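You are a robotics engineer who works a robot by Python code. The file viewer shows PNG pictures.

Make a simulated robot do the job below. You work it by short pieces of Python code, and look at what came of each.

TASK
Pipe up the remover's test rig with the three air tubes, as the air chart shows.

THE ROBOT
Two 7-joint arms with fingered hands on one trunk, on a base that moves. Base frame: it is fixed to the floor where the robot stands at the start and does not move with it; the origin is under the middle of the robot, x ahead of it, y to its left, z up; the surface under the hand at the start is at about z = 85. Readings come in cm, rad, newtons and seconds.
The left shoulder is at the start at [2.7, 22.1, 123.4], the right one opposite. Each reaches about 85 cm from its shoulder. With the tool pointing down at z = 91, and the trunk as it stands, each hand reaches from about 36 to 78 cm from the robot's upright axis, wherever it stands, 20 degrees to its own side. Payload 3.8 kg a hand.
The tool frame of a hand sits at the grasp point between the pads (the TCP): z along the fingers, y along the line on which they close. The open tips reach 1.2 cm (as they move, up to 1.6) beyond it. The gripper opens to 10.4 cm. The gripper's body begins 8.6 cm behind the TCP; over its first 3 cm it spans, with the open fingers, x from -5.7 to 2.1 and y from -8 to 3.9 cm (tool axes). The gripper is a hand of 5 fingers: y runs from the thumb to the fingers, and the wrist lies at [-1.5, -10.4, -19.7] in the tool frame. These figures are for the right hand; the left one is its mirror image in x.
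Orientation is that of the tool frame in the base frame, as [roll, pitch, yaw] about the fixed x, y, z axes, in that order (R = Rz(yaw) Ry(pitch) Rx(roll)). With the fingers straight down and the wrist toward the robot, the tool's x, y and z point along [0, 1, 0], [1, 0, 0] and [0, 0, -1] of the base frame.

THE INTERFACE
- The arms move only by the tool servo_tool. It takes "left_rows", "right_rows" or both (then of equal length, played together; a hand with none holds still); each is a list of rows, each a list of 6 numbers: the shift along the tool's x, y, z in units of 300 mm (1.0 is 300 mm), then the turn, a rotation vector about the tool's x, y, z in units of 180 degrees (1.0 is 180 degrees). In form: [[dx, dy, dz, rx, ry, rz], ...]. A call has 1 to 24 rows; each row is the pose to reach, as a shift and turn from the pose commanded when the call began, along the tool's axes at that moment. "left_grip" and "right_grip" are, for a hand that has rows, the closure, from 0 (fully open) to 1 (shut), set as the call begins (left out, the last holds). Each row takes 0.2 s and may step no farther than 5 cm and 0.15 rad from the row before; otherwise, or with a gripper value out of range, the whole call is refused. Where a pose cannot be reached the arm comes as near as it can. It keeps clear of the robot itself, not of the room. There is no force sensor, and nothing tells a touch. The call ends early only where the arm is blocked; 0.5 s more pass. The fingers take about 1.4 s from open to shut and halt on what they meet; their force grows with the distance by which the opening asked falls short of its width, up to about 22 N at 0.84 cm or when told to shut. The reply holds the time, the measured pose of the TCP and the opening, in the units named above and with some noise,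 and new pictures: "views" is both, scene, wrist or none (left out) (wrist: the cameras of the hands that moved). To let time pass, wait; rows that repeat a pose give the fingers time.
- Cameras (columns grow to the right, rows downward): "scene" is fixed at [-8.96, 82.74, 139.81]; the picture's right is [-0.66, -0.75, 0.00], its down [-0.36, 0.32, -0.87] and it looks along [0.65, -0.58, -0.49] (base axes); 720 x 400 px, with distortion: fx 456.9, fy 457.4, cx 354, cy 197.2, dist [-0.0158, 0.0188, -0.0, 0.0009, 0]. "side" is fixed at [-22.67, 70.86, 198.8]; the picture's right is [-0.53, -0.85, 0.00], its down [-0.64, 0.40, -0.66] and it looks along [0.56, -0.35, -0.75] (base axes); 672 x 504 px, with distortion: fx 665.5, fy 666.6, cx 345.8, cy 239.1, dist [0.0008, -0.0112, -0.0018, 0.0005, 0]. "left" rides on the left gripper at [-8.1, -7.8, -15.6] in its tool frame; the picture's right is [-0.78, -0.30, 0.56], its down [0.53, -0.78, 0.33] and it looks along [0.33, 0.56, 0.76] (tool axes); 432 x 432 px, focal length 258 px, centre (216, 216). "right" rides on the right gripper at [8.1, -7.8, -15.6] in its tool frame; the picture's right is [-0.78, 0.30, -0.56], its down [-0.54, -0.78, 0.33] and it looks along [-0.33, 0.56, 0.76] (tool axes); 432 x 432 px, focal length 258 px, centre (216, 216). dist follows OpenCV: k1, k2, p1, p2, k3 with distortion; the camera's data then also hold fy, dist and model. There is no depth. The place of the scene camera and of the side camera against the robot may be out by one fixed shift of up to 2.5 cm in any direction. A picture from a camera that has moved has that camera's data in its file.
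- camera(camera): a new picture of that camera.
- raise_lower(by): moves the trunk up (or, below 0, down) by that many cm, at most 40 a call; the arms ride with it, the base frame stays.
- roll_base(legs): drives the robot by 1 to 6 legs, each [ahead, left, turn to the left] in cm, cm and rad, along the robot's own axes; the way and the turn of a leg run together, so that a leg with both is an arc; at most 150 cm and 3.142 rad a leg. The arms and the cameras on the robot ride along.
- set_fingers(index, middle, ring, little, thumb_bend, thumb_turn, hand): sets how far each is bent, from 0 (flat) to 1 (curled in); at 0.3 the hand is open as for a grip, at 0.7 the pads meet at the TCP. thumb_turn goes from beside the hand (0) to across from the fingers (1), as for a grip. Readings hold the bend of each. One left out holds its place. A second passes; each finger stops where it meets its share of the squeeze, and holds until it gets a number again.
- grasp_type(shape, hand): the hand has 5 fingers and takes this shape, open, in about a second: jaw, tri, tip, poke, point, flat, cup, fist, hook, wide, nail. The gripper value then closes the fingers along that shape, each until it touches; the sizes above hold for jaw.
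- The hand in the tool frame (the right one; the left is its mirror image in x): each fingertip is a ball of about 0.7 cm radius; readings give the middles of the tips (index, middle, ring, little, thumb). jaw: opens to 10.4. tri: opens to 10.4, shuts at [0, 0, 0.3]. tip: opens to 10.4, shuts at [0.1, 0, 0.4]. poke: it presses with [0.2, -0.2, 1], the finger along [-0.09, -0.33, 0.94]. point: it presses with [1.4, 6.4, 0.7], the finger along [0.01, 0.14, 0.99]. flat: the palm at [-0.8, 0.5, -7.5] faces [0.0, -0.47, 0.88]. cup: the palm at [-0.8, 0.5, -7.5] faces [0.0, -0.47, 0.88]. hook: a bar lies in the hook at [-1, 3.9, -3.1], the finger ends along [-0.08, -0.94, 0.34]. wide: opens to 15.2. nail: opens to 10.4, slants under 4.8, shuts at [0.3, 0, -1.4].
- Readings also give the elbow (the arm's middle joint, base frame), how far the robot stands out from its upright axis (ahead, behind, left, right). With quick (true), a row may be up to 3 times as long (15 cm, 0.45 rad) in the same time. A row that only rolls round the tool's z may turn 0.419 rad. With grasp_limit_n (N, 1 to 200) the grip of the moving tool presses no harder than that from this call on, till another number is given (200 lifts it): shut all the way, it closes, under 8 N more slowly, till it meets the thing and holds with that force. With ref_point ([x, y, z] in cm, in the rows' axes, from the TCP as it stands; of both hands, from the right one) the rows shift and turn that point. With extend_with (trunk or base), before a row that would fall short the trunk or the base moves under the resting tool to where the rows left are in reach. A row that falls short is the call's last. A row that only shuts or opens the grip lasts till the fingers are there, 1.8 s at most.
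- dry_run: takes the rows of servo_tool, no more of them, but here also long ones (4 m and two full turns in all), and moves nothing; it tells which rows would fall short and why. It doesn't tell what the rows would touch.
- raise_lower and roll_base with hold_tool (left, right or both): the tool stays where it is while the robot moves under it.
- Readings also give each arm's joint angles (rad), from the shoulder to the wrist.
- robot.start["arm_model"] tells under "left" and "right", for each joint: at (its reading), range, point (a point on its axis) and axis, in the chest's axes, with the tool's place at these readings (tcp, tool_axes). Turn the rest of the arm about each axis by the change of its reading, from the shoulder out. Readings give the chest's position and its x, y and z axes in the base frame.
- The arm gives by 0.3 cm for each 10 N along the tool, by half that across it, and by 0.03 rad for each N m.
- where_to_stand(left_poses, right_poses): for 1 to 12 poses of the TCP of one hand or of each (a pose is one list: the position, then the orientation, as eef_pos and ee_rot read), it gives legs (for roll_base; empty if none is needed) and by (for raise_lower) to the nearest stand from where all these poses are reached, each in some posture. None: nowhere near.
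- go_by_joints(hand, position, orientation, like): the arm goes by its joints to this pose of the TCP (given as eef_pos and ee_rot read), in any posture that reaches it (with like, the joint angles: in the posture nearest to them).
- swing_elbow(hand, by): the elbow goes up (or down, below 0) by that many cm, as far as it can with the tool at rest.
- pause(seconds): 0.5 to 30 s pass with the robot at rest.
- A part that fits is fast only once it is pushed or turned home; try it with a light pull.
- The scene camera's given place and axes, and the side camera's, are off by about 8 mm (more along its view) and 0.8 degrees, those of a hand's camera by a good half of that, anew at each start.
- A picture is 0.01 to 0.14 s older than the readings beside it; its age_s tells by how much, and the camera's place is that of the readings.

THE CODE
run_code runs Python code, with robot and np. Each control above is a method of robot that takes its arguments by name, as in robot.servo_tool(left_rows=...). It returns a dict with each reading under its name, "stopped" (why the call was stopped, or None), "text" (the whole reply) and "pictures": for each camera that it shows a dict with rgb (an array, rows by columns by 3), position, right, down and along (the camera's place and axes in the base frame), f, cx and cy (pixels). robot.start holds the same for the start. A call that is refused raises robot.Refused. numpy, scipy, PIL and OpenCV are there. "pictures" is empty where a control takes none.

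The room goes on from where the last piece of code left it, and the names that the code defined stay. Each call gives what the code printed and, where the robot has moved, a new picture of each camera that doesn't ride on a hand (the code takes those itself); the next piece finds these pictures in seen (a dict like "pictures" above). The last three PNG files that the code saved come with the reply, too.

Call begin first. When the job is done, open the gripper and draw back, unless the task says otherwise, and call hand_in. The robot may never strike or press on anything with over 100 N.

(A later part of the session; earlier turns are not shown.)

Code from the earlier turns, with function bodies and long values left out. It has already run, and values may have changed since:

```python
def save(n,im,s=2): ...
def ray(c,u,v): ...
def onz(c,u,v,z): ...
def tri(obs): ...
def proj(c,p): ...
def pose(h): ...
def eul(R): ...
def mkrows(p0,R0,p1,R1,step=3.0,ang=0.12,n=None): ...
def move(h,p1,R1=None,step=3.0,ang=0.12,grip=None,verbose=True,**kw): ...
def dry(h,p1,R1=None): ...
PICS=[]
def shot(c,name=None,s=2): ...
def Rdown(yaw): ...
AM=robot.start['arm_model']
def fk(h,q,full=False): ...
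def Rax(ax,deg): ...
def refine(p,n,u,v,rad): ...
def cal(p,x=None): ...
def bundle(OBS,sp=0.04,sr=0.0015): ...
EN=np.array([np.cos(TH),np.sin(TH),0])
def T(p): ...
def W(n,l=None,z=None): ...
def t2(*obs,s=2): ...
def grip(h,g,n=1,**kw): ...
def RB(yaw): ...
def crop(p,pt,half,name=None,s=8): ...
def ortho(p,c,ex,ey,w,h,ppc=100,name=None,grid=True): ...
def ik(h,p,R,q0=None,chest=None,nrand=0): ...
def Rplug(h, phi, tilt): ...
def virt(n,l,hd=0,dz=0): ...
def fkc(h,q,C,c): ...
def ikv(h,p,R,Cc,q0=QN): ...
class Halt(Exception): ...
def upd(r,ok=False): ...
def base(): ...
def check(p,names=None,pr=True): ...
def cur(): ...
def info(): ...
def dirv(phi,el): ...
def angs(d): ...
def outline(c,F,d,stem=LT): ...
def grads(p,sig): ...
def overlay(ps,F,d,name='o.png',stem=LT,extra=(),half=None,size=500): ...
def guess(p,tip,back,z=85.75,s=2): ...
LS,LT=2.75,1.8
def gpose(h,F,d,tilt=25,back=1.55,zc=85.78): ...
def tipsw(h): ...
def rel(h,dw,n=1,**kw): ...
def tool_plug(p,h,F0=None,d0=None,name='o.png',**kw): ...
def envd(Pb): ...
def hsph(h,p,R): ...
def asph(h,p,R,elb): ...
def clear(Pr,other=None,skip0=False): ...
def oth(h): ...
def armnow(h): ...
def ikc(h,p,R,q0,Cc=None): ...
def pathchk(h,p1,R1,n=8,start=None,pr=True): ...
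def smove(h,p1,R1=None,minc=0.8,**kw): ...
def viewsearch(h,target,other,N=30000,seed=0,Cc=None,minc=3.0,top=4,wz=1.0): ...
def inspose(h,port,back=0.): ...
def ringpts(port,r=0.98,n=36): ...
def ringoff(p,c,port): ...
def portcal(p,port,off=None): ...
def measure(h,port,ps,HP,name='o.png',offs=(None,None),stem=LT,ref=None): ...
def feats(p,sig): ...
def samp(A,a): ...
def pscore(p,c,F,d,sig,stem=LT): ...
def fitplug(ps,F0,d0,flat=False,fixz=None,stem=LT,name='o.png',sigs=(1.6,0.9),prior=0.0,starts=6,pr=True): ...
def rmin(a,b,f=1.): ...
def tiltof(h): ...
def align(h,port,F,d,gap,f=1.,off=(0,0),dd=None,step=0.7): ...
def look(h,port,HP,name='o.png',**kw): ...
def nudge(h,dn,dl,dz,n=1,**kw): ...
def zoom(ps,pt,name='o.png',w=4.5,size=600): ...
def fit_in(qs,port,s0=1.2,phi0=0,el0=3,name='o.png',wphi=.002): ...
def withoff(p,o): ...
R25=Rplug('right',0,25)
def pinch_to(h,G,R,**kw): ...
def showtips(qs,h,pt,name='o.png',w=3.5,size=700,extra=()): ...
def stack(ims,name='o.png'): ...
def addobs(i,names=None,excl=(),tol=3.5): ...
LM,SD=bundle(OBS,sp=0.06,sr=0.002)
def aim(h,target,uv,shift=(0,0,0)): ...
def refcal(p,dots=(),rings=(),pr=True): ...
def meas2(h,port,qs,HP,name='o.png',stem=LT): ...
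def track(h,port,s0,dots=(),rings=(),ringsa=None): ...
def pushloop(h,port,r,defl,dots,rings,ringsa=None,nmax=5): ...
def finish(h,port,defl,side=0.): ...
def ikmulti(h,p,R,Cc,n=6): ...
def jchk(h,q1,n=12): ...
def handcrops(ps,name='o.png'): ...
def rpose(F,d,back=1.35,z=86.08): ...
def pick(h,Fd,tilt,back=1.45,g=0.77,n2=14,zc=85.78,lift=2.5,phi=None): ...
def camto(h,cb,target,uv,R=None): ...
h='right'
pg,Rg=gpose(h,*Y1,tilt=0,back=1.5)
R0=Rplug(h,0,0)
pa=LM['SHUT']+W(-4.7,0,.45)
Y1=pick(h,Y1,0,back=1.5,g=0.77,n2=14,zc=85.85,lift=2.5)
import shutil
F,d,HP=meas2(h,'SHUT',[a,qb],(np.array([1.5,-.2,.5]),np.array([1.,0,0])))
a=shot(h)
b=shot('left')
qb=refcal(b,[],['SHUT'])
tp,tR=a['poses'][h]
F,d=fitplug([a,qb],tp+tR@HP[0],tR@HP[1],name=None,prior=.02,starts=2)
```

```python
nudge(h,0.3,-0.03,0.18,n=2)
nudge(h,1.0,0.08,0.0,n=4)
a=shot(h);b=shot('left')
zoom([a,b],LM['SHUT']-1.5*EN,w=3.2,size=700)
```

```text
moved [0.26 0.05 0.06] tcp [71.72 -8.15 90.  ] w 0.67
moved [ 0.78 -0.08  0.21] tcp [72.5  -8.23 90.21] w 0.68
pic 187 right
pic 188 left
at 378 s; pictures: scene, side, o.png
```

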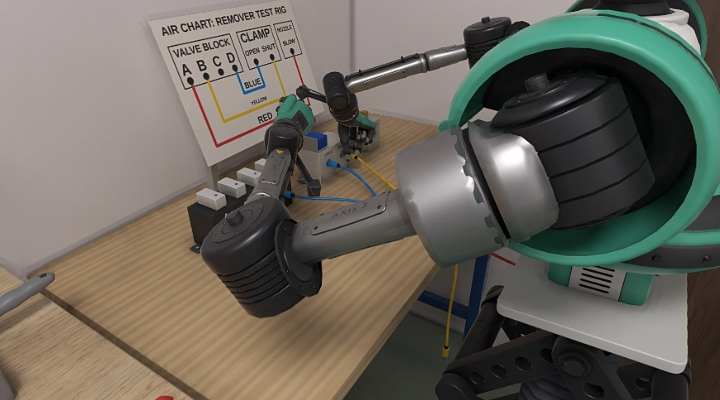

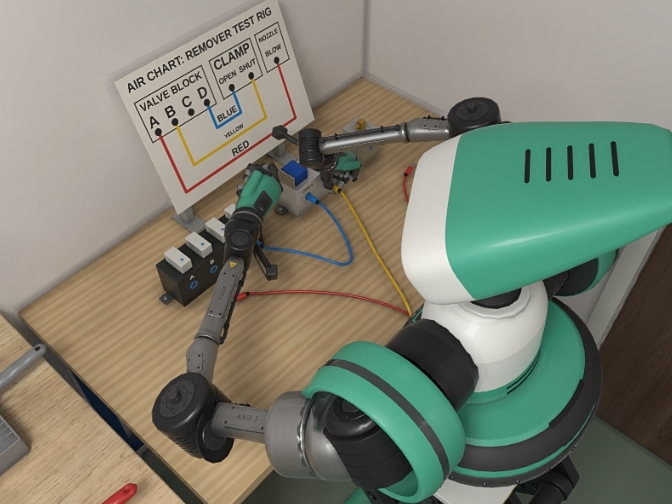

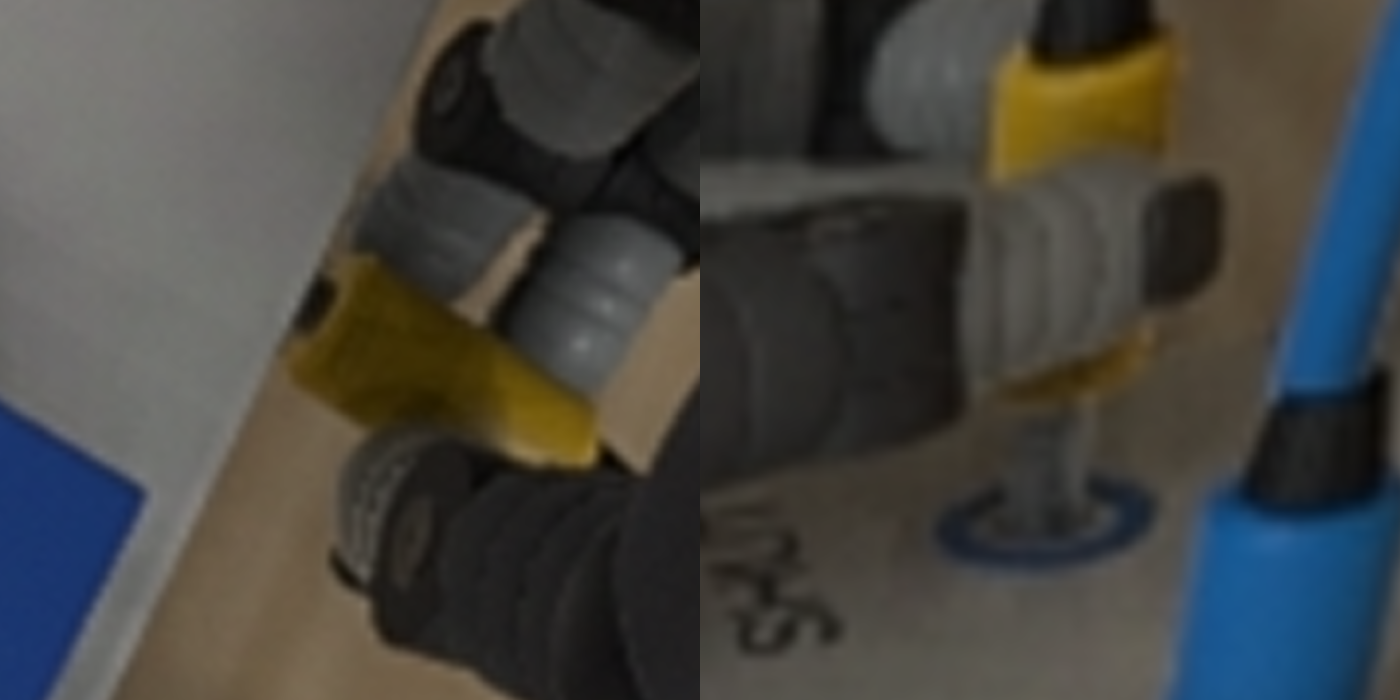

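```python
nudge(h,0.45,0.12,-0.05,n=3)
a=shot(h);b=shot('left')
zoom([a,b],LM['SHUT']-1.5*EN,w=3.2,size=700)
```

```text
moved [ 0.46  0.   -0.08] tcp [72.96 -8.23 90.13] w 0.69
pic 189 right
pic 190 left
at 382 s; pictures: scene, side, o.png
```

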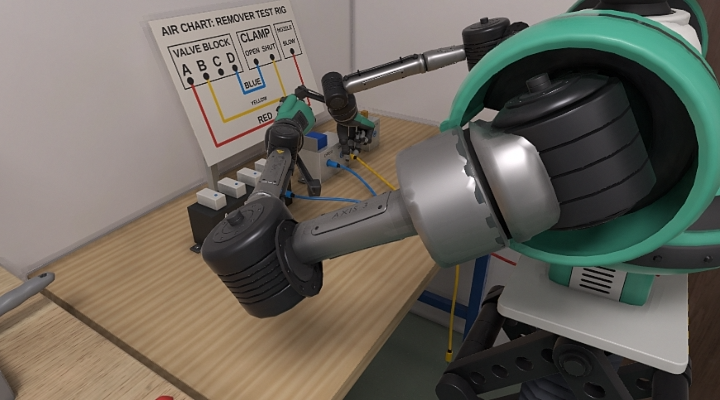

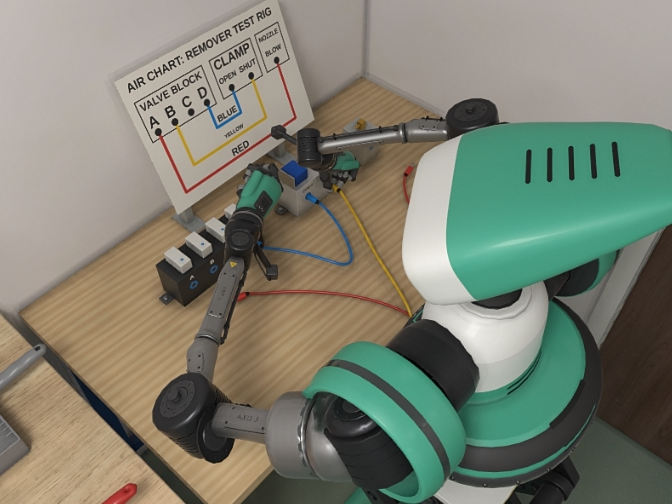

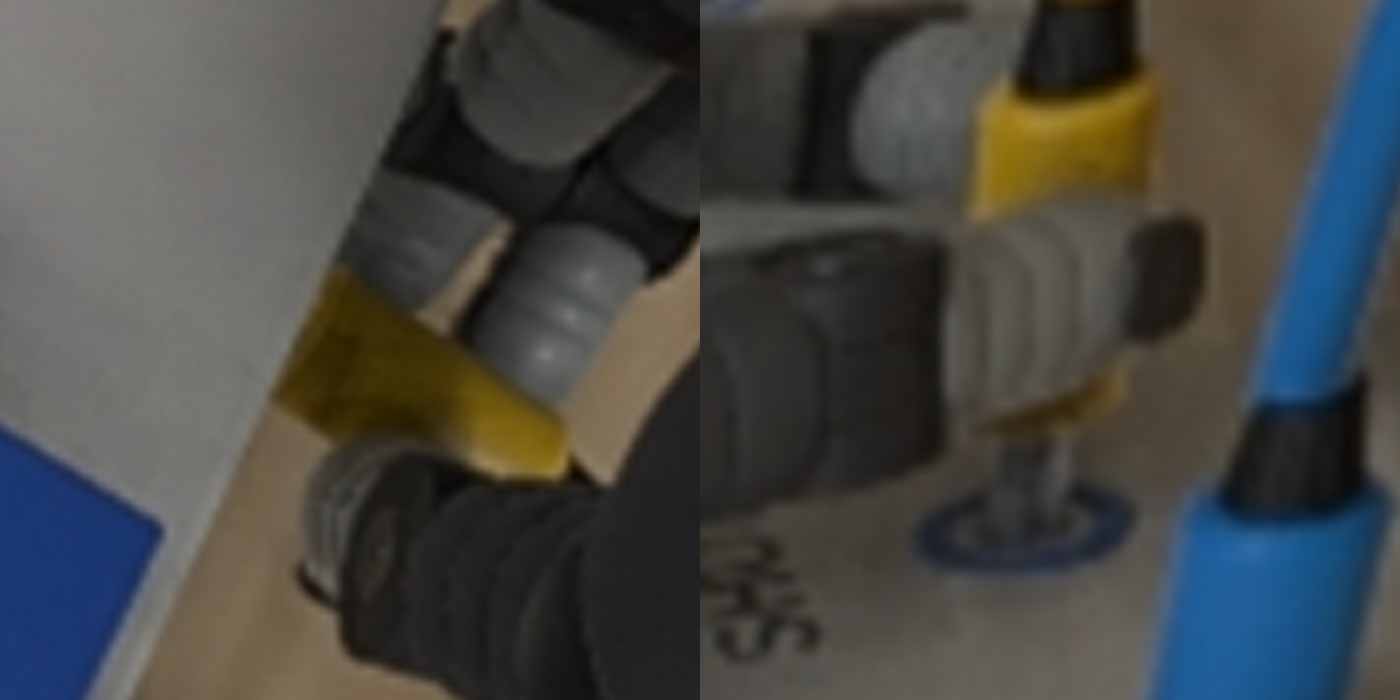

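```python
port='SHUT'
grip(h,0.78,grasp_limit_n=200)
nudge(h,-0.8,0,2.8,n=3)
move(h,LM[port]+W(-4.3,0,3.2),R25,step=1.5,ang=.1)
upd(robot.grasp_type(shape='tip',hand=h));grip(h,0.78)
r=track(h,port,1.0,(),[port],[port]);stack([r[3]])
```

```text
right w 2.34 bend [0.61, 0.62, 0.96, 0.98, 0.62, 1.0]
moved [-0.51 -0.02  2.73] tcp [72.58 -8.09 92.93] w 2.34
right at [70.21 12.27 92.75] err [-0.21 -0.03 -0.13] rot err 0.008 w 2.34 q [ 1.44  0.9  -1.73  1.71  0.69 -1.59  2.68]
right w 2.18 bend [0.61, 0.93, 0.95, 0.96, 0.61, 1.0]
pic 191 right
pic 192 left
gap 1.22 phi -6.2 el 4.9 dz -0.00 dl 0.03 score 1.12
at 390 s; pictures: scene, side, o.png
```

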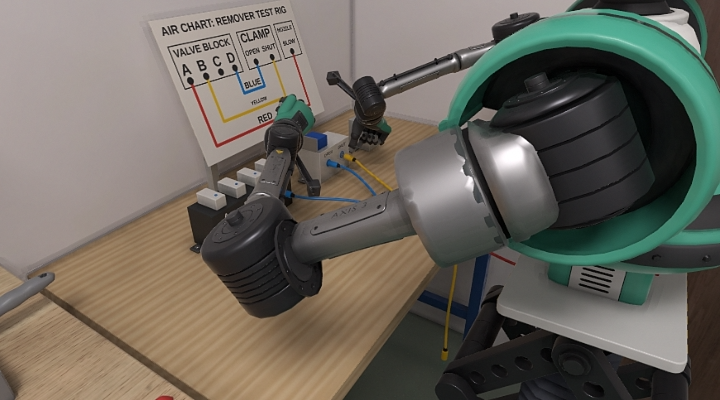

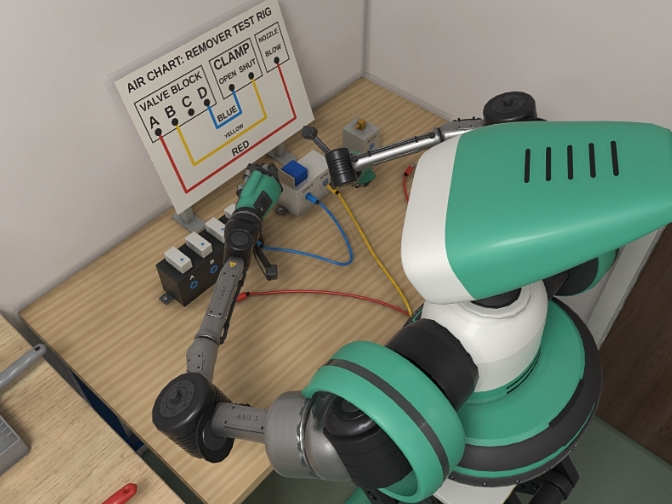

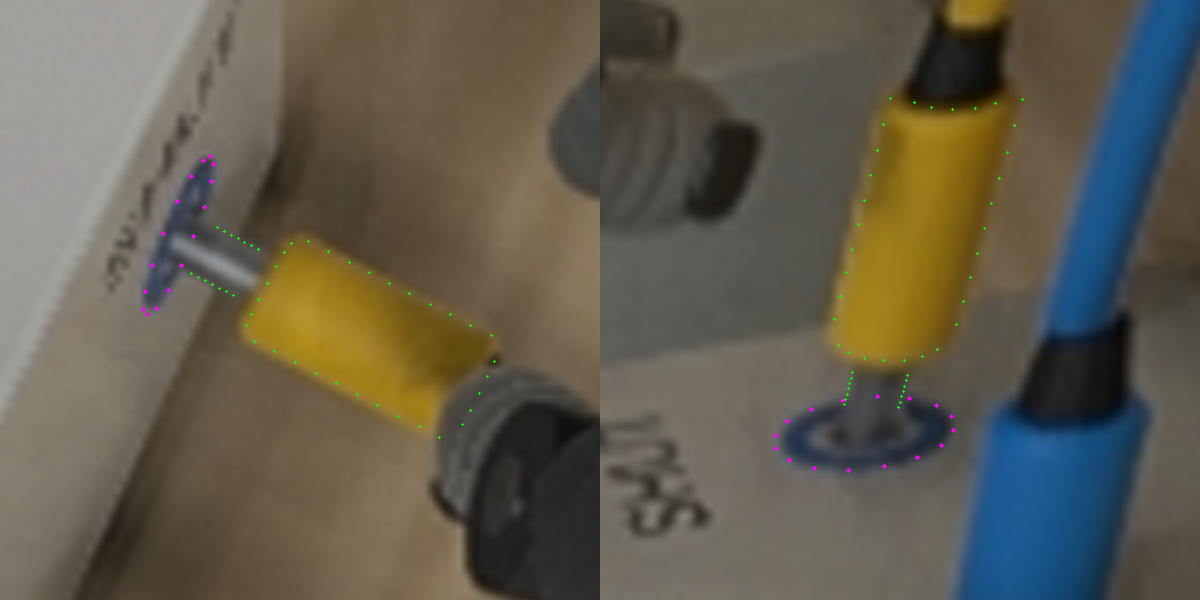

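```python
G=LM[port]+W(-3.0,0.1,-0.3)
pinch_to(h,G+[0,0,1.5],R25,step=1.0);pinch_to(h,G,R25,step=.5)
a0=shot(h);b0=shot('left')
grip(h,1.0,grasp_limit_n=200)
nudge(h,0.3,0.1,0.15,n=2)
r=track(h,port,1.0,(),[port],[port]);stack([r[3]])
zoom([a0,b0],LM[port]-2*EN,'a.png',w=3.5)
```

```text
right at [71.59 12.63 91.24] err [0.1  0.03 0.09] rot err 0.002 w 2.31 q [ 1.41  0.85 -1.73  1.62  0.68 -1.54  2.66]
right at [71.44 12.58 89.63] err [-0.05 -0.02 -0.02] rot err 0.002 w 2.31 q [ 1.38  0.84 -1.74  1.6   0.66 -1.52  2.68]
pic 193 right
pic 194 left
right w 0.91 bend [0.69, 0.94, 0.96, 0.97, 0.64, 1.0]
moved [0.21 0.07 0.11] tcp [72.24 -8.14 89.77] w 0.72
pic 195 right
pic 196 left
gap 1.26 phi -6.4 el 1.9 dz -0.00 dl 0.01 score 0.78
at 394 s; pictures: scene, side, o.png, a.png
```

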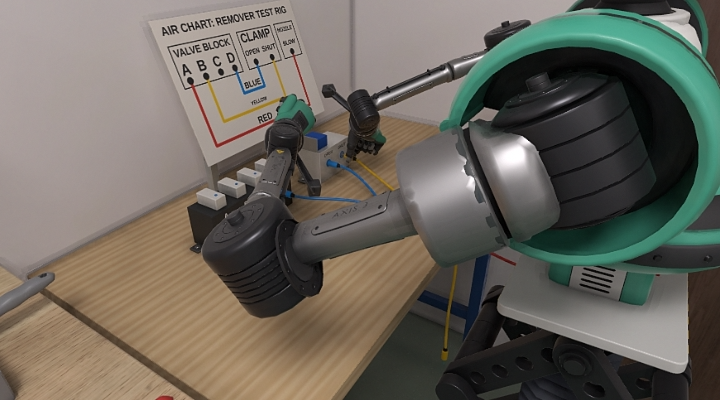

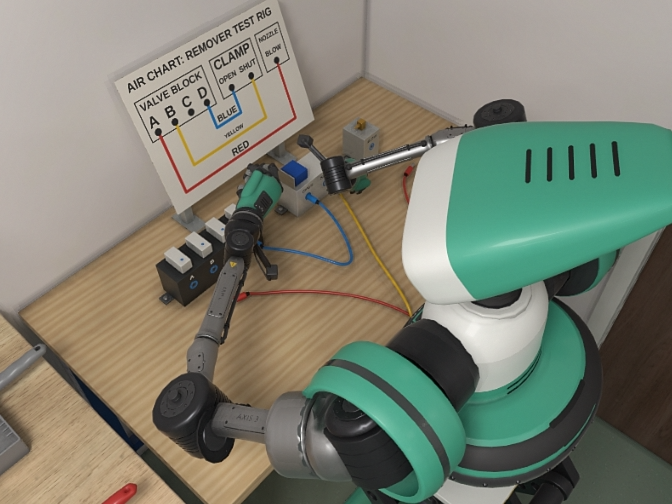

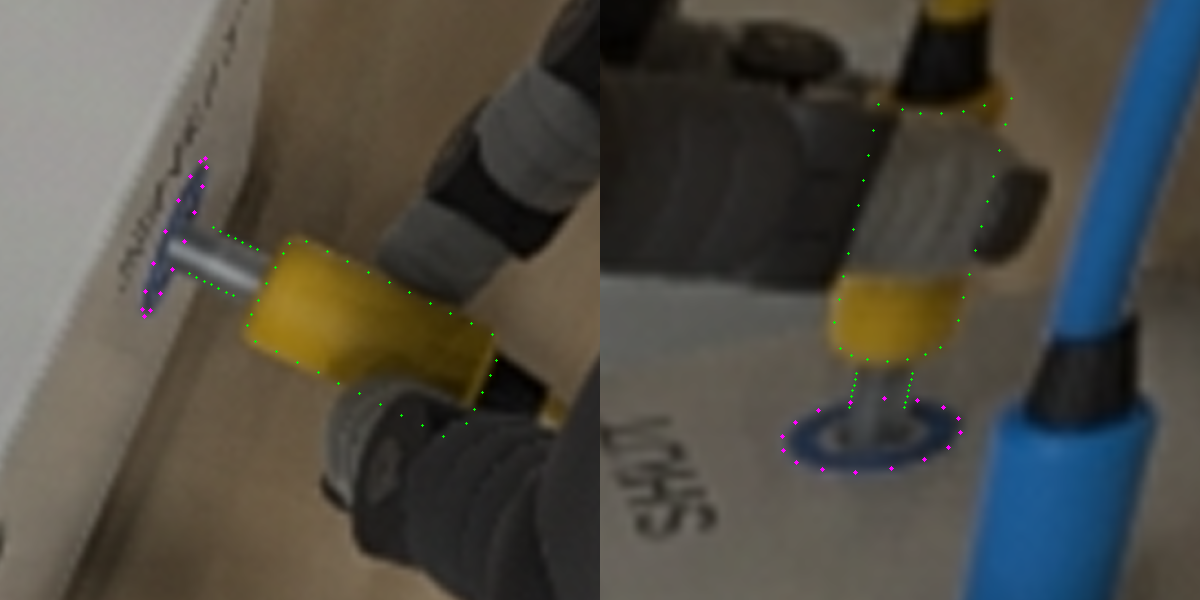

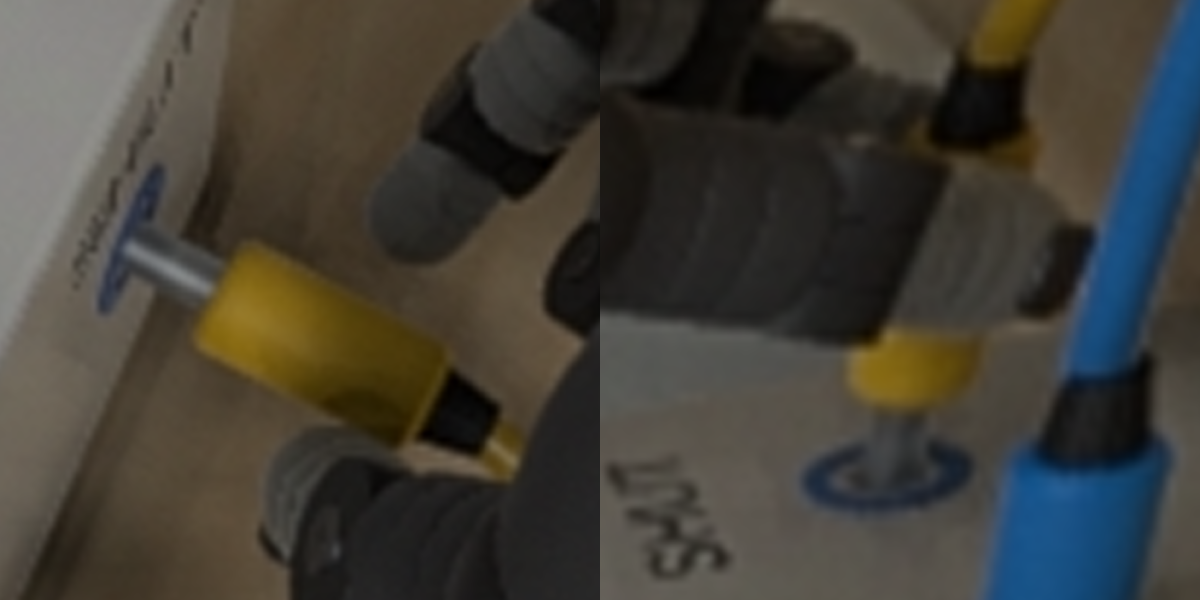

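```python
nudge(h,0.1,-0.35,0.05,n=2)
nudge(h,0.4,0.0,0.0,n=2)
r=track(h,port,0.9,(),[port],[port]);stack([r[3]])
```

```text
moved [-0.08 -0.01 -0.08] tcp [72.17 -8.15 89.69] w 0.72
moved [ 0.5  -0.25  0.15] tcp [72.67 -8.4  89.84] w 0.66
pic 197 right
pic 198 left
gap 0.84 phi 1.1 el 3.2 dz -0.03 dl -0.06 score 0.74
at 396 s; pictures: scene, side, o.png
```

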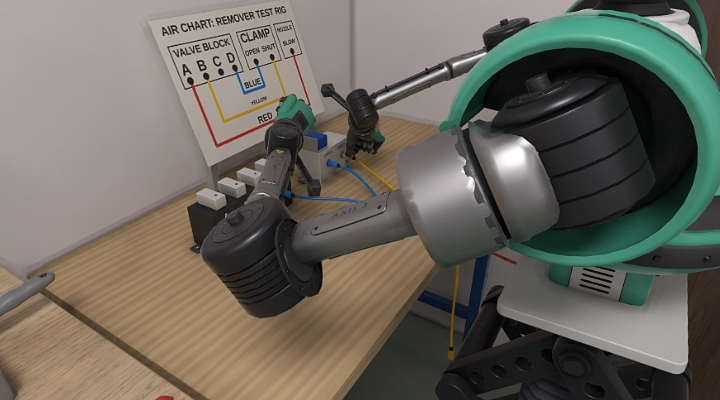

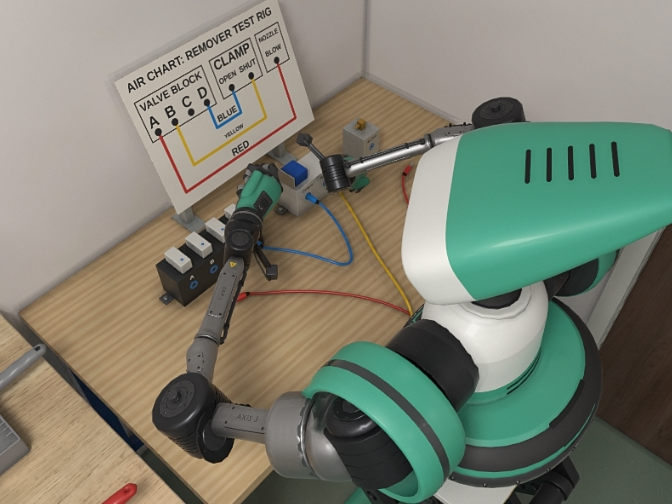

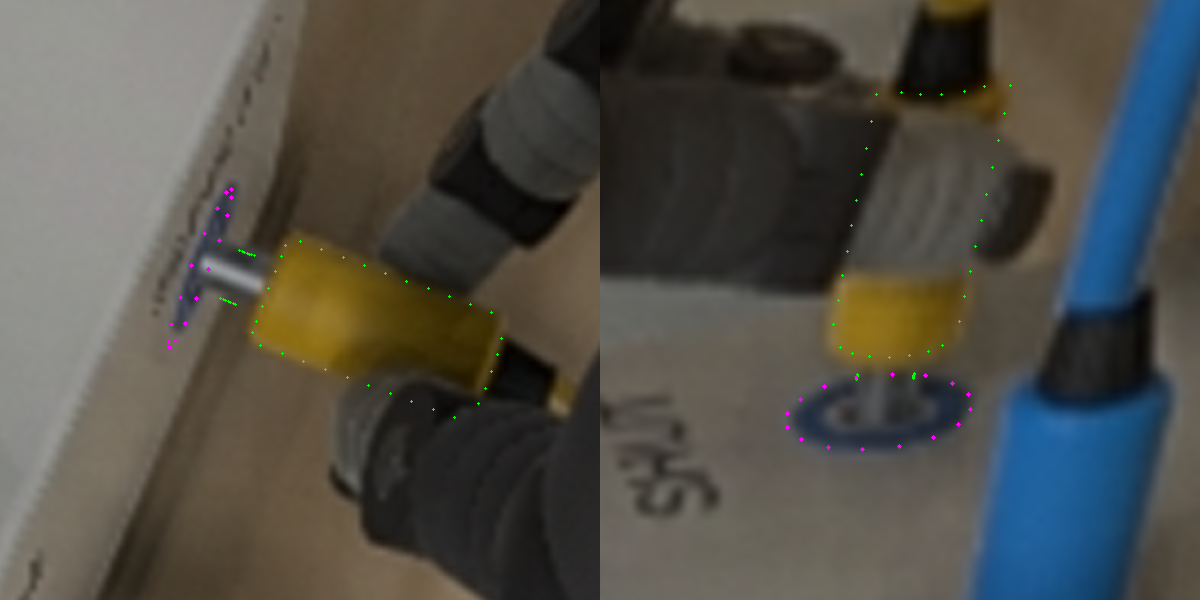

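```python
def pushes(h,port,steps,defl=0.1):
    ps=[];ims=[]
    for dn,dl,dz in steps:
        a=T(pose(h)[0]);nudge(h,dn,dl,dz,n=3);defl+=dn-(T(pose(h)[0])-a)[0];print('   defl %.2f'%defl)
        ps.append((shot(h),shot(oth(h))))
    ps=ps[-3:]
    while len(ps)<3:ps.append(ps[-1])
    zoom([p[0] for p in ps]+[p[1] for p in ps],LM[port]-1.5*EN,w=3.2,size=500);return defl
defl=pushes(h,port,[(.4,.08,.08),(.4,.06,0),(.4,.06,0)])
```

```text
moved [ 0.16  0.01 -0.04] tcp [72.82 -8.4  89.8 ] w 0.66
   defl 0.34
pic 199 right
pic 200 left
moved [0.25 0.03 0.04] tcp [73.07 -8.37 89.84] w 0.66
   defl 0.49
pic 201 right
pic 202 left
moved [ 0.08  0.13 -0.08] tcp [73.15 -8.24 89.76] w 0.64
   defl 0.81
pic 203 right
pic 204 left
at 402 s; pictures: scene, side, o.png
```

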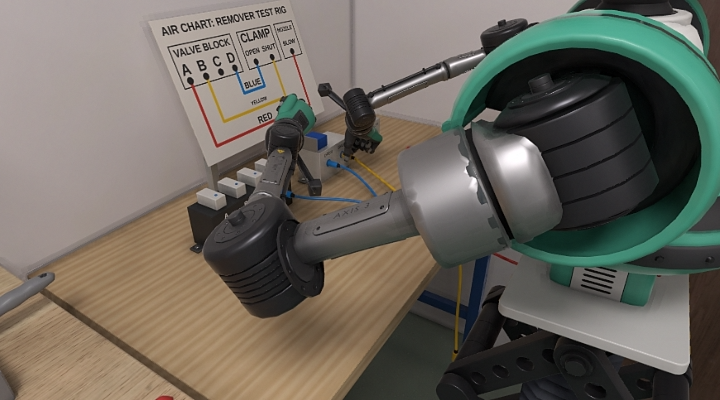

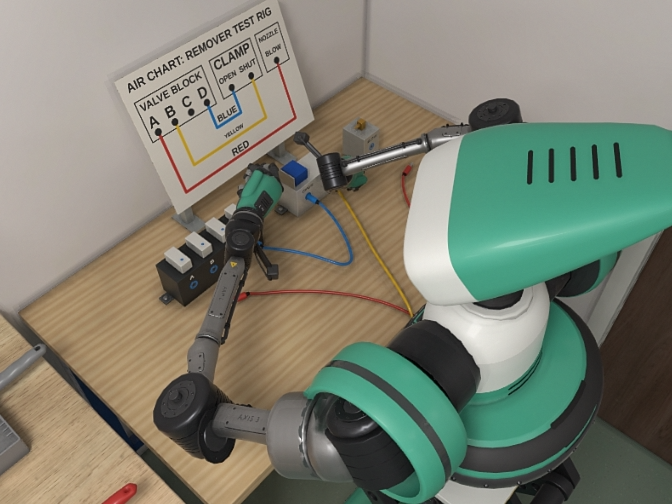

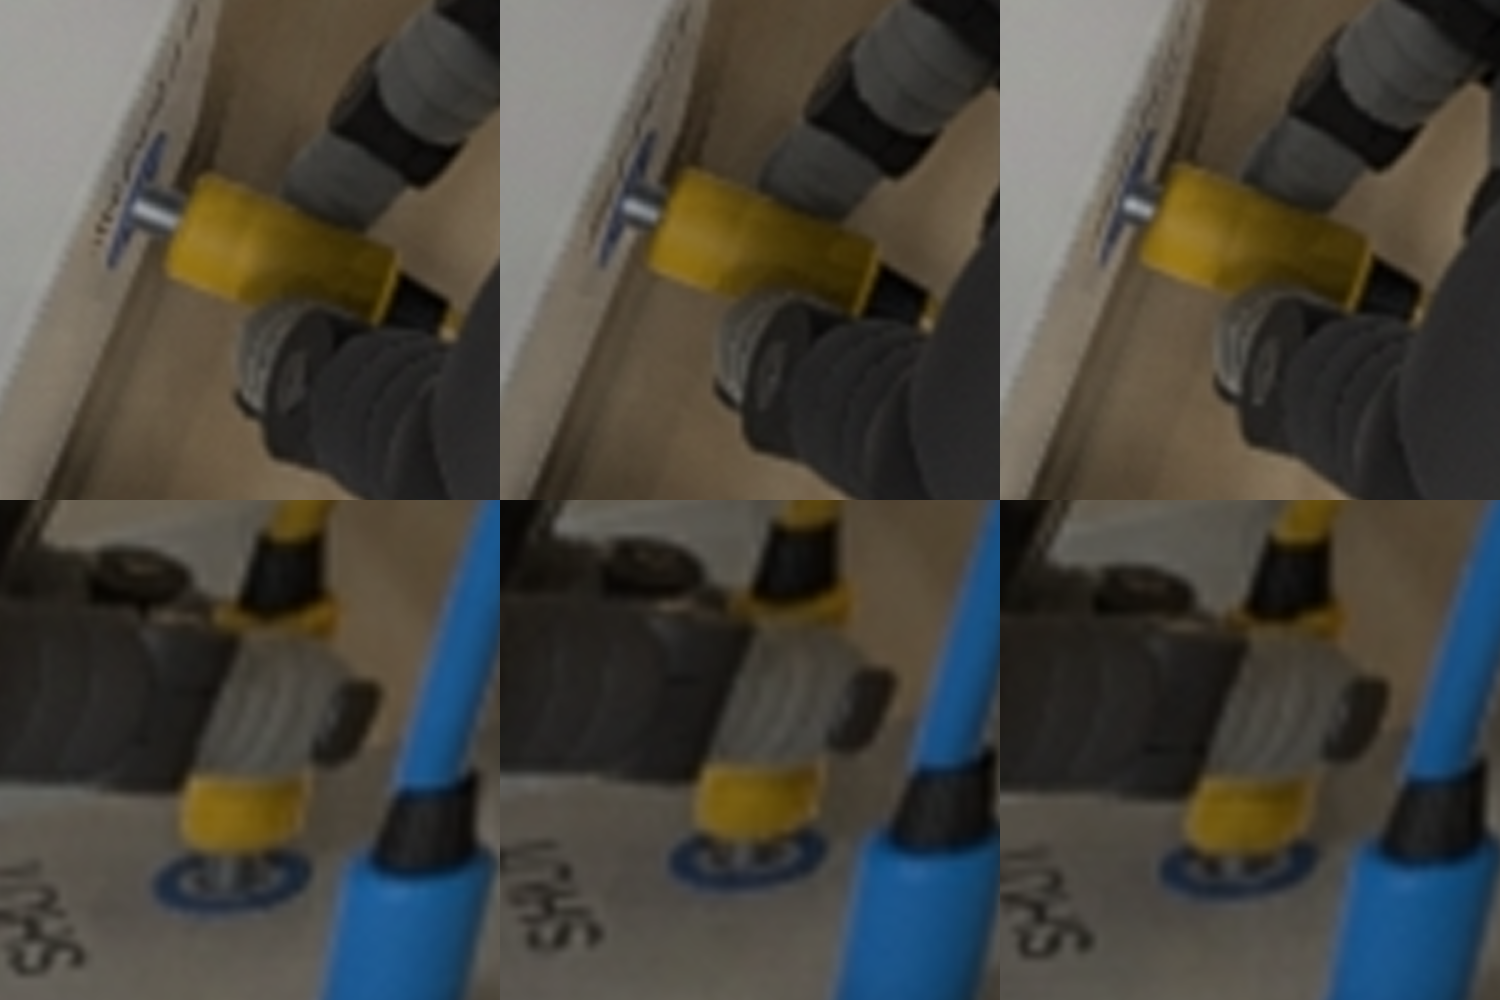

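```python
defl=pushes(h,port,[(.3,.04,.04),(.25,.03,0)],defl)
```

```text
moved [ 0.59 -0.03  0.13] tcp [73.74 -8.26 89.89] w 0.65
   defl 0.53
pic 205 right
pic 206 left
moved [ 0.03 -0.11 -0.1 ] tcp [73.77 -8.38 89.79] w 0.65
   defl 0.75
pic 207 right
pic 208 left
at 405 s; pictures: scene, side, o.png
```

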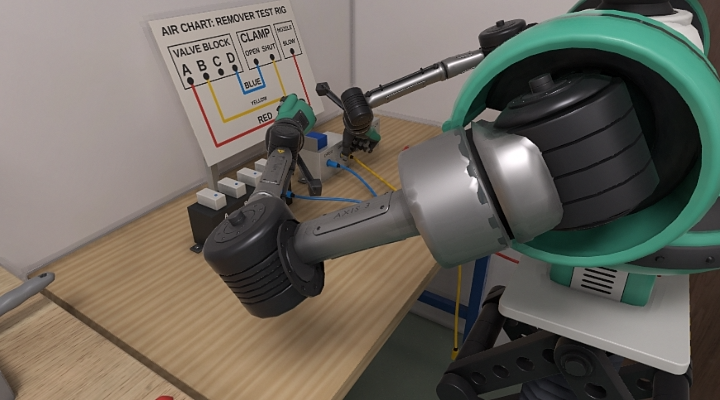

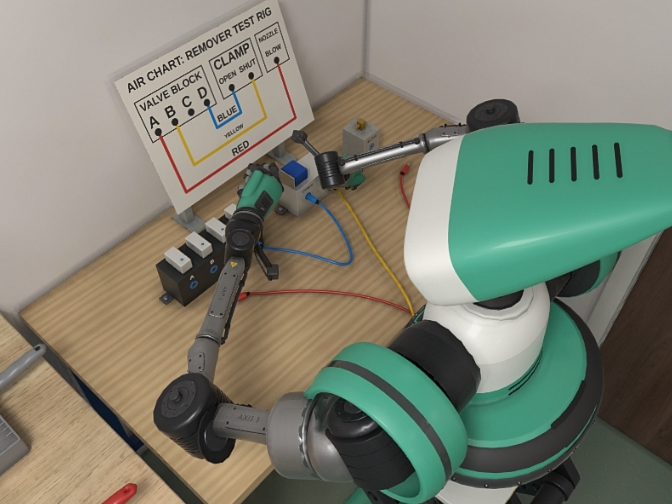

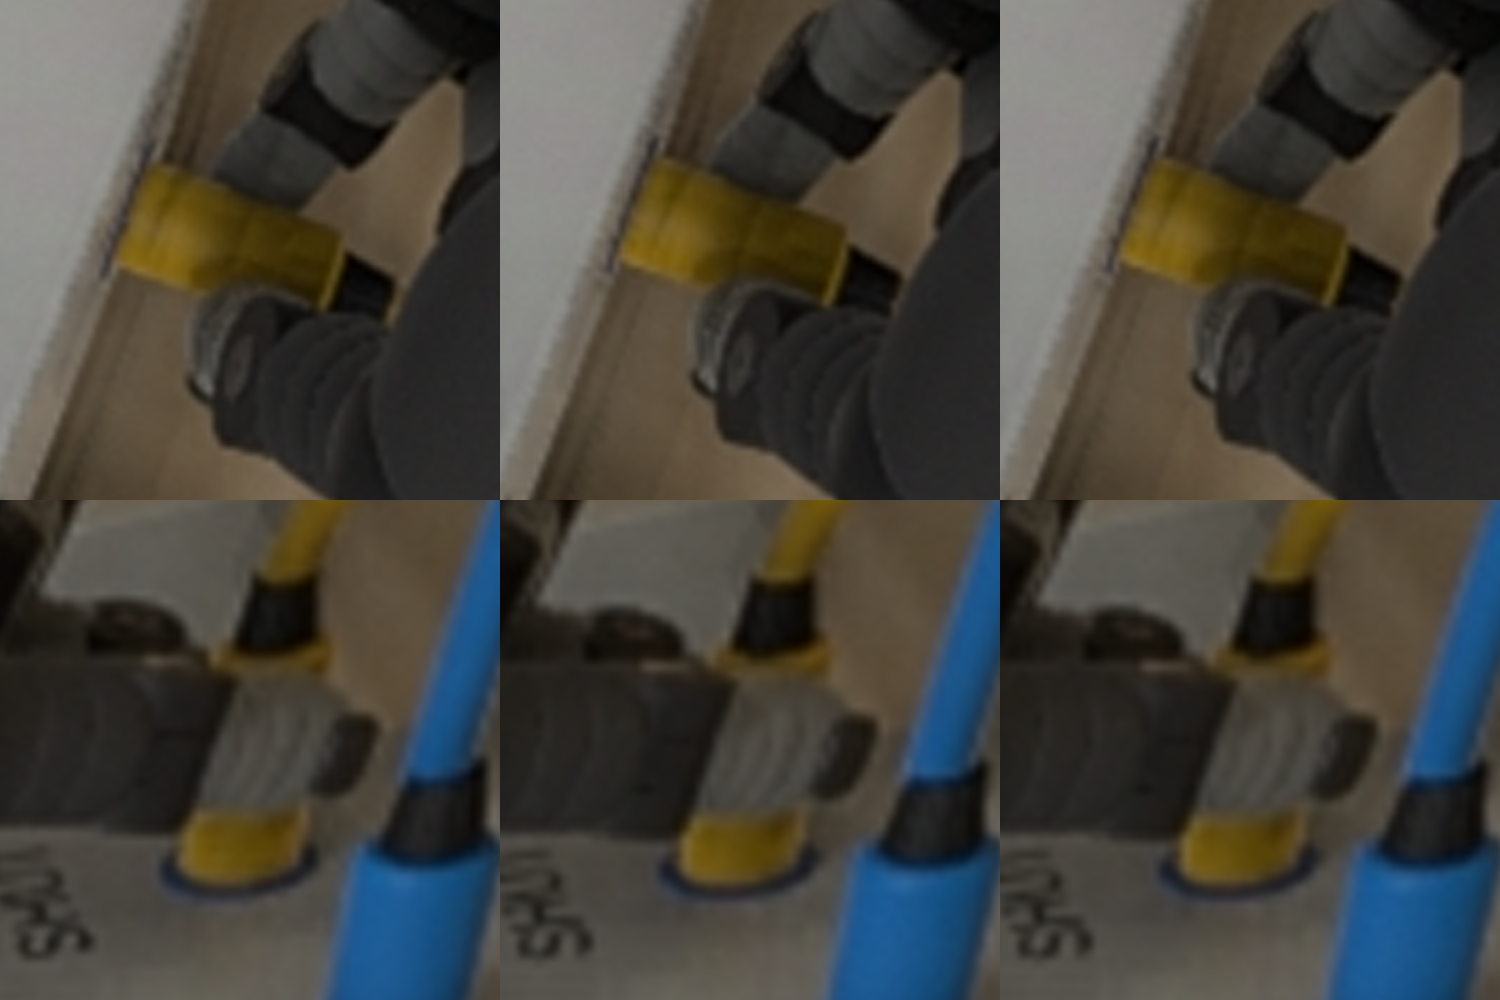

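```python
a,b=finish(h,port,0.72,-0.1)
```

```text
moved [-0.14  0.03  0.15] tcp [73.63 -8.35 89.94] w 0.65
right w 0.81 bend [0.66, 1.0, 1.0, 1.0, 0.65, 1.0]
moved [-0.39  0.09  0.04] tcp [73.52 -8.27 89.97] w 0.99
pic 209 right
right w 2.13 bend [0.6, 0.94, 0.95, 0.96, 0.62, 1.0]
moved [-1.85  0.07  2.98] tcp [71.58 -8.09 92.96] w 2.07
pic 210 right
pic 211 left
at 411 s; pictures: scene, side, o.png
```

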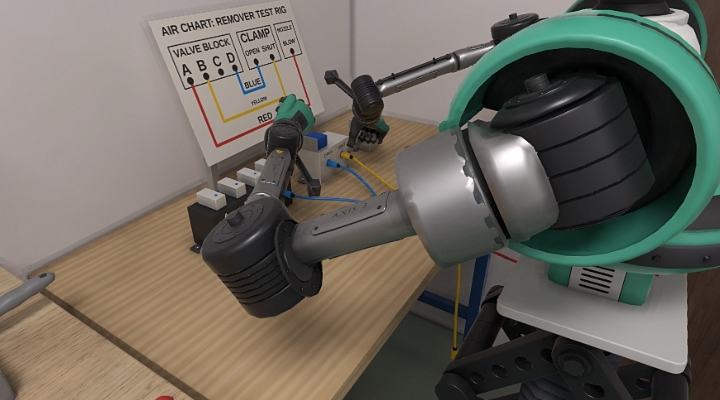

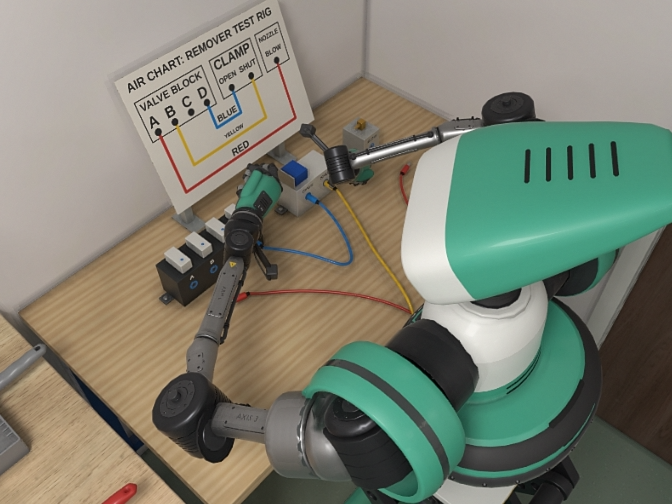

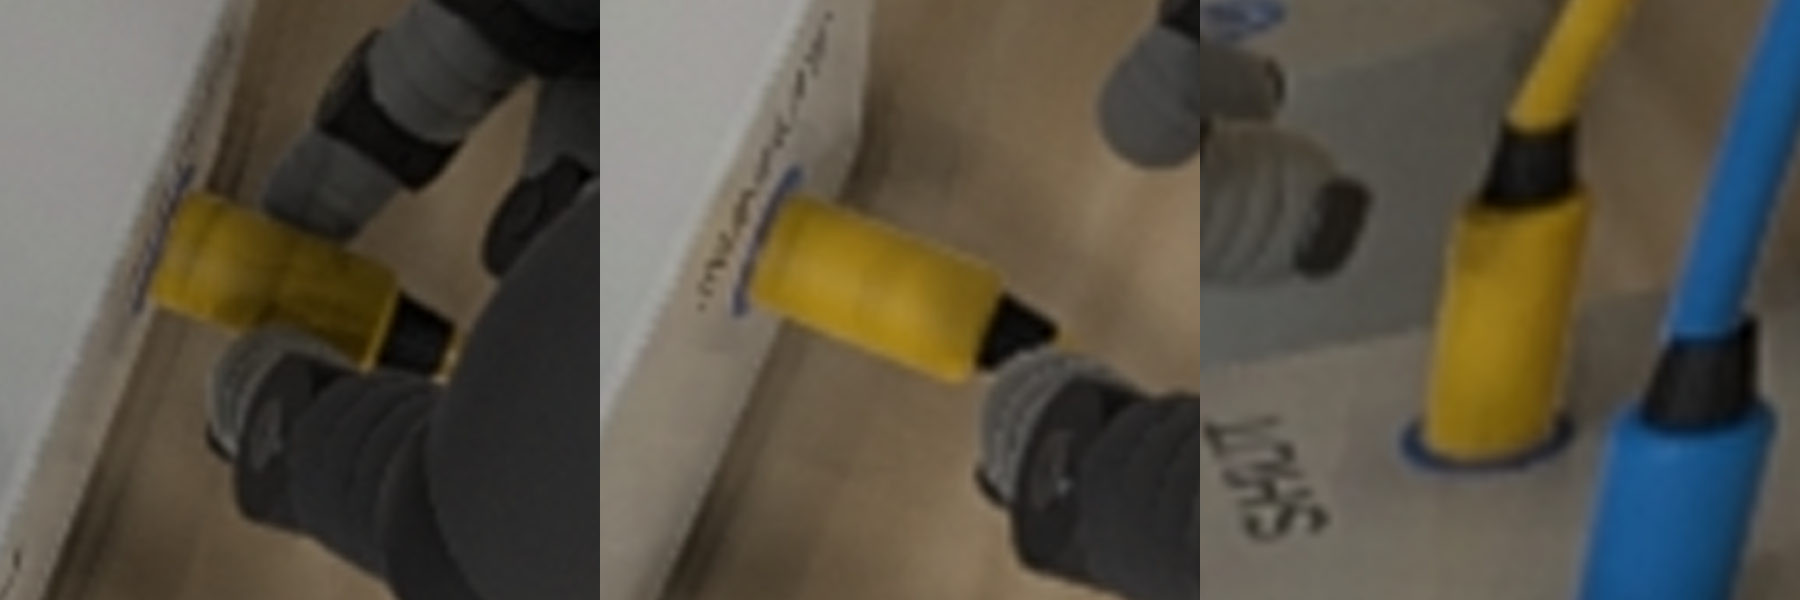

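```python
COL='red'
R2=guess(PICS[176],(303,245),(326,321));print(T(R2[0]),angs(R2[1]))
nudge(h,-3,-1,2.5,n=3)
smove(h,W(61,-23,95),Rplug(h,-30,10),step=2.5)
a=shot(h,'a.png')
R2=fitplug([a],*R2,flat=True,fixz=85.8,name='f.png')
for ph in(-80,-70,-60,-50,-40):
  for tl in (0,15):
    G=R2[0]-1.45*R2[1];G[2]=86.15
    print(ph,tl,end=' ');pathchk(h,G+[0,0,2],Rplug(h,ph,tl))
```

```text
[ 63.45 -29.67  85.75] (np.float64(-77.39276507149667), np.float64(0.0))
moved [-3.13 -1.22  2.59] tcp [68.46 -9.32 95.55] w 2.07
path right clear 7.0 clamp:0 @2 ik 0.00 q [ 1.5   1.16 -1.69  1.63  1.03 -1.82  2.63] elbow [ 32.39 -23.78 121.85]
right at [65.23 -4.52 94.93] err [ 0.21  0.25 -0.07] rot err 0.004 w 2.07 q [ 1.47  1.15 -1.66  1.62  1.03 -1.82  2.63]
   tcp [ 61.28 -22.82  94.93] elbow [ 32.73 -23.53 121.37]
pic 212 right
plug F [ 64.11 -30.23  85.8 ] phi,el [-93.92   0.  ] score 0.066
-80 0 path right clear 2.7 table:0 @7 ik 1.79 q [ 1.34  0.54 -1.52  0.19  1.29 -1.83  2.6 ] elbow [ 43.66 -10.58 116.82]
-80 15 path right clear 2.7 table:0 @7 ik 0.00 q [ 1.32  0.56 -1.59  0.36  1.21 -1.8   2.86] elbow [ 43.27 -11.07 116.35]
-70 0 path right clear 2.7 table:0 @7 ik 0.72 q [ 1.34  0.52 -1.58  0.19  1.27 -1.79  2.46] elbow [ 43.85 -10.07 116.64]
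-70 15 path right clear 2.7 table:0 @7 ik 0.00 q [ 1.33  0.74 -1.61  0.72  1.17 -1.79  2.89] elbow [ 40.71 -15.51 117.16]
-60 0 path right clear 2.7 table:0 @7 ik 0.00 q [ 1.34  0.65 -1.61  0.47  1.24 -1.78  2.45] elbow [ 42.15 -13.45 117.15]
-60 15 path right clear 2.7 table:0 @7 ik 0.00 q [ 1.33  0.84 -1.64  0.93  1.12 -1.75  2.84] elbow [ 38.92 -17.83 117.79]
-50 0 path right clear 2.7 table:0 @7 ik 0.00 q [ 1.35  0.78 -1.63  0.73  1.2  -1.74  2.43] elbow [ 40.18 -16.44 117.85]
-50 15 path right clear 2.7 table:0 @7 ik 0.00 q [ 1.34  0.93 -1.66  1.09  1.06 -1.69  2.77] elbow [ 37.27 -19.62 118.39]
-40 0 path right clear 2.7 table:0 @7 ik 0.00 q [ 1.36  0.86 -1.66  0.91  1.15 -1.7   2.37] elbow [ 38.61 -18.35 118.45]
-40 15 path right clear 2.7 table:0 @7 ik 0.00 q [ 1.35  1.   -1.69  1.23  1.   -1.63  2.69] elbow [ 35.62 -21.11 118.96]
at 414 s; pictures: scene, side, a.png, f.png
```

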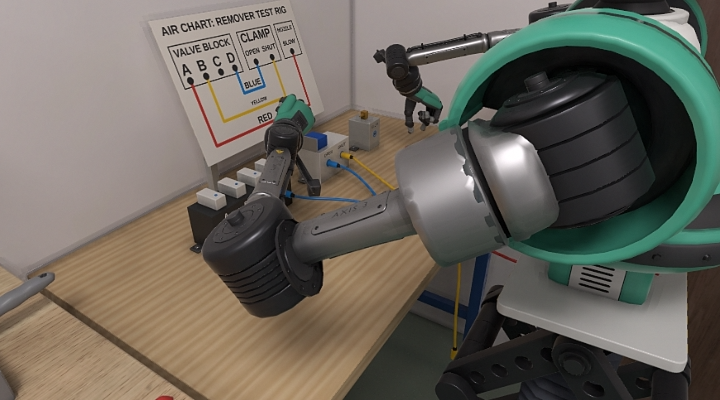

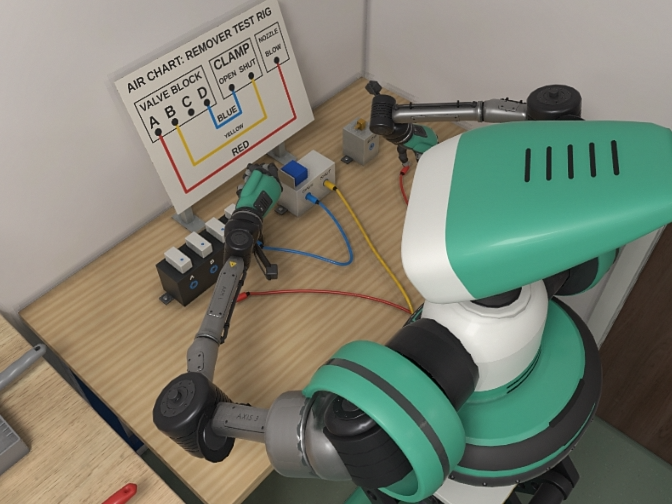

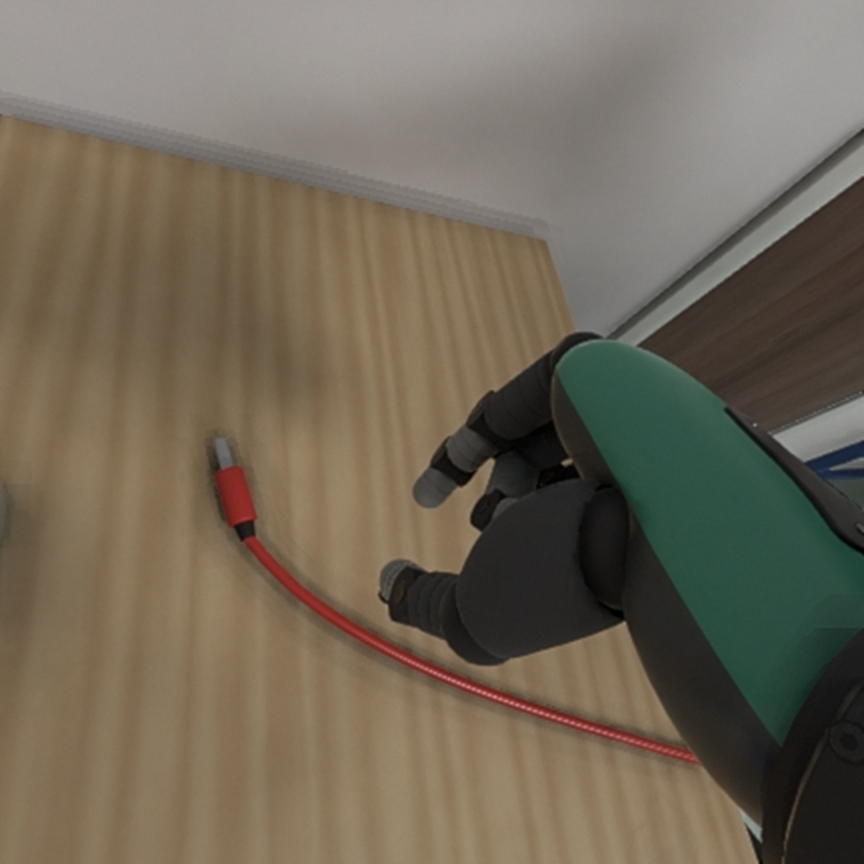

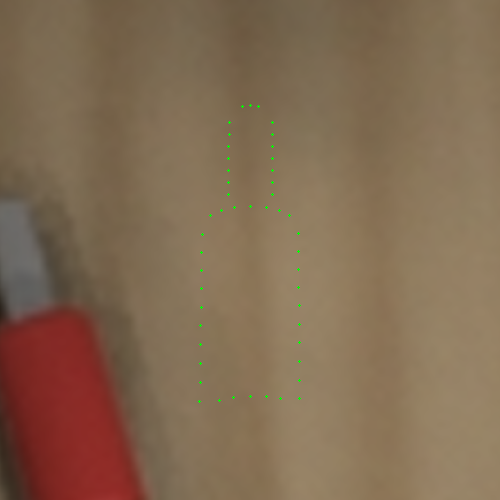

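```python
R2=guess(a,(221,439),(248,537));print(T(R2[0]),angs(R2[1]))
R2=fitplug([a],*R2,flat=True,fixz=85.8,name='f.png')
c=cal(a)
for uv in [(270,565),(320,608),(400,657),(500,697),(600,732),(695,760)]:print(T(onz(c,uv[0]/2,uv[1]/2,85.5)))
for ph,tl in((-78,25),(-78,15),(-70,10),(-65,0),(-60,0)):
    G=R2[0]-1.45*R2[1];G[2]=86.15
    print(ph,tl,end=' ');pathchk(h,G,Rplug(h,ph,tl))
print(AM['right']['range'])
zoom([PICS[176],PICS[210],a],R2[0],w=8)
```

```text
[ 66.86 -28.75  85.75] (np.float64(-77.86103142655277), np.float64(0.0))
plug F [ 66.92 -28.65  85.8 ] phi,el [-77.13   0.  ] score 0.757
[ 65.12 -23.94  85.5 ]
[ 62.9  -21.65  85.5 ]
[ 59.14 -18.81  85.5 ]
[ 53.92 -15.98  85.5 ]
[ 48.05 -13.07  85.5 ]
[ 41.67 -10.22  85.5 ]
-78 25 path right clear 0.9 table:0 @7 ik 0.45 q [ 1.23  0.38 -1.18  0.19  0.68 -1.74  2.92] elbow [ 44.57  -6.34 114.48]
-78 15 path right clear 0.5 nozzle:3 @8 ik 1.30 q [ 1.3   0.43 -1.58  0.19  1.18 -1.73  2.8 ] elbow [ 44.45  -7.57 115.3 ]
-70 10 path right clear 0.9 table:0 @7 ik 0.77 q [ 1.3   0.44 -1.6   0.19  1.2  -1.71  2.63] elbow [ 44.39  -7.86 115.44]
-65 0 path right clear 0.9 nozzle:3 @8 ik 1.80 q [ 1.31  0.47 -1.56  0.19  1.23 -1.73  2.44] elbow [ 44.19  -8.75 115.88]
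-60 0 path right clear 0.9 table:0 @7 ik 1.20 q [ 1.31  0.47 -1.6   0.19  1.22 -1.71  2.37] elbow [ 44.24  -8.54 115.78]
[[-1.15192, 2.96706], [-0.40143, 2.56563], [-2.56563, 2.56563], [0.03491, 2.51327], [-2.86234, 2.86234], [-2.00713, 2.00713], [-3.00197, 3.00197]]
at 414 s; pictures: f.png, o.png
```

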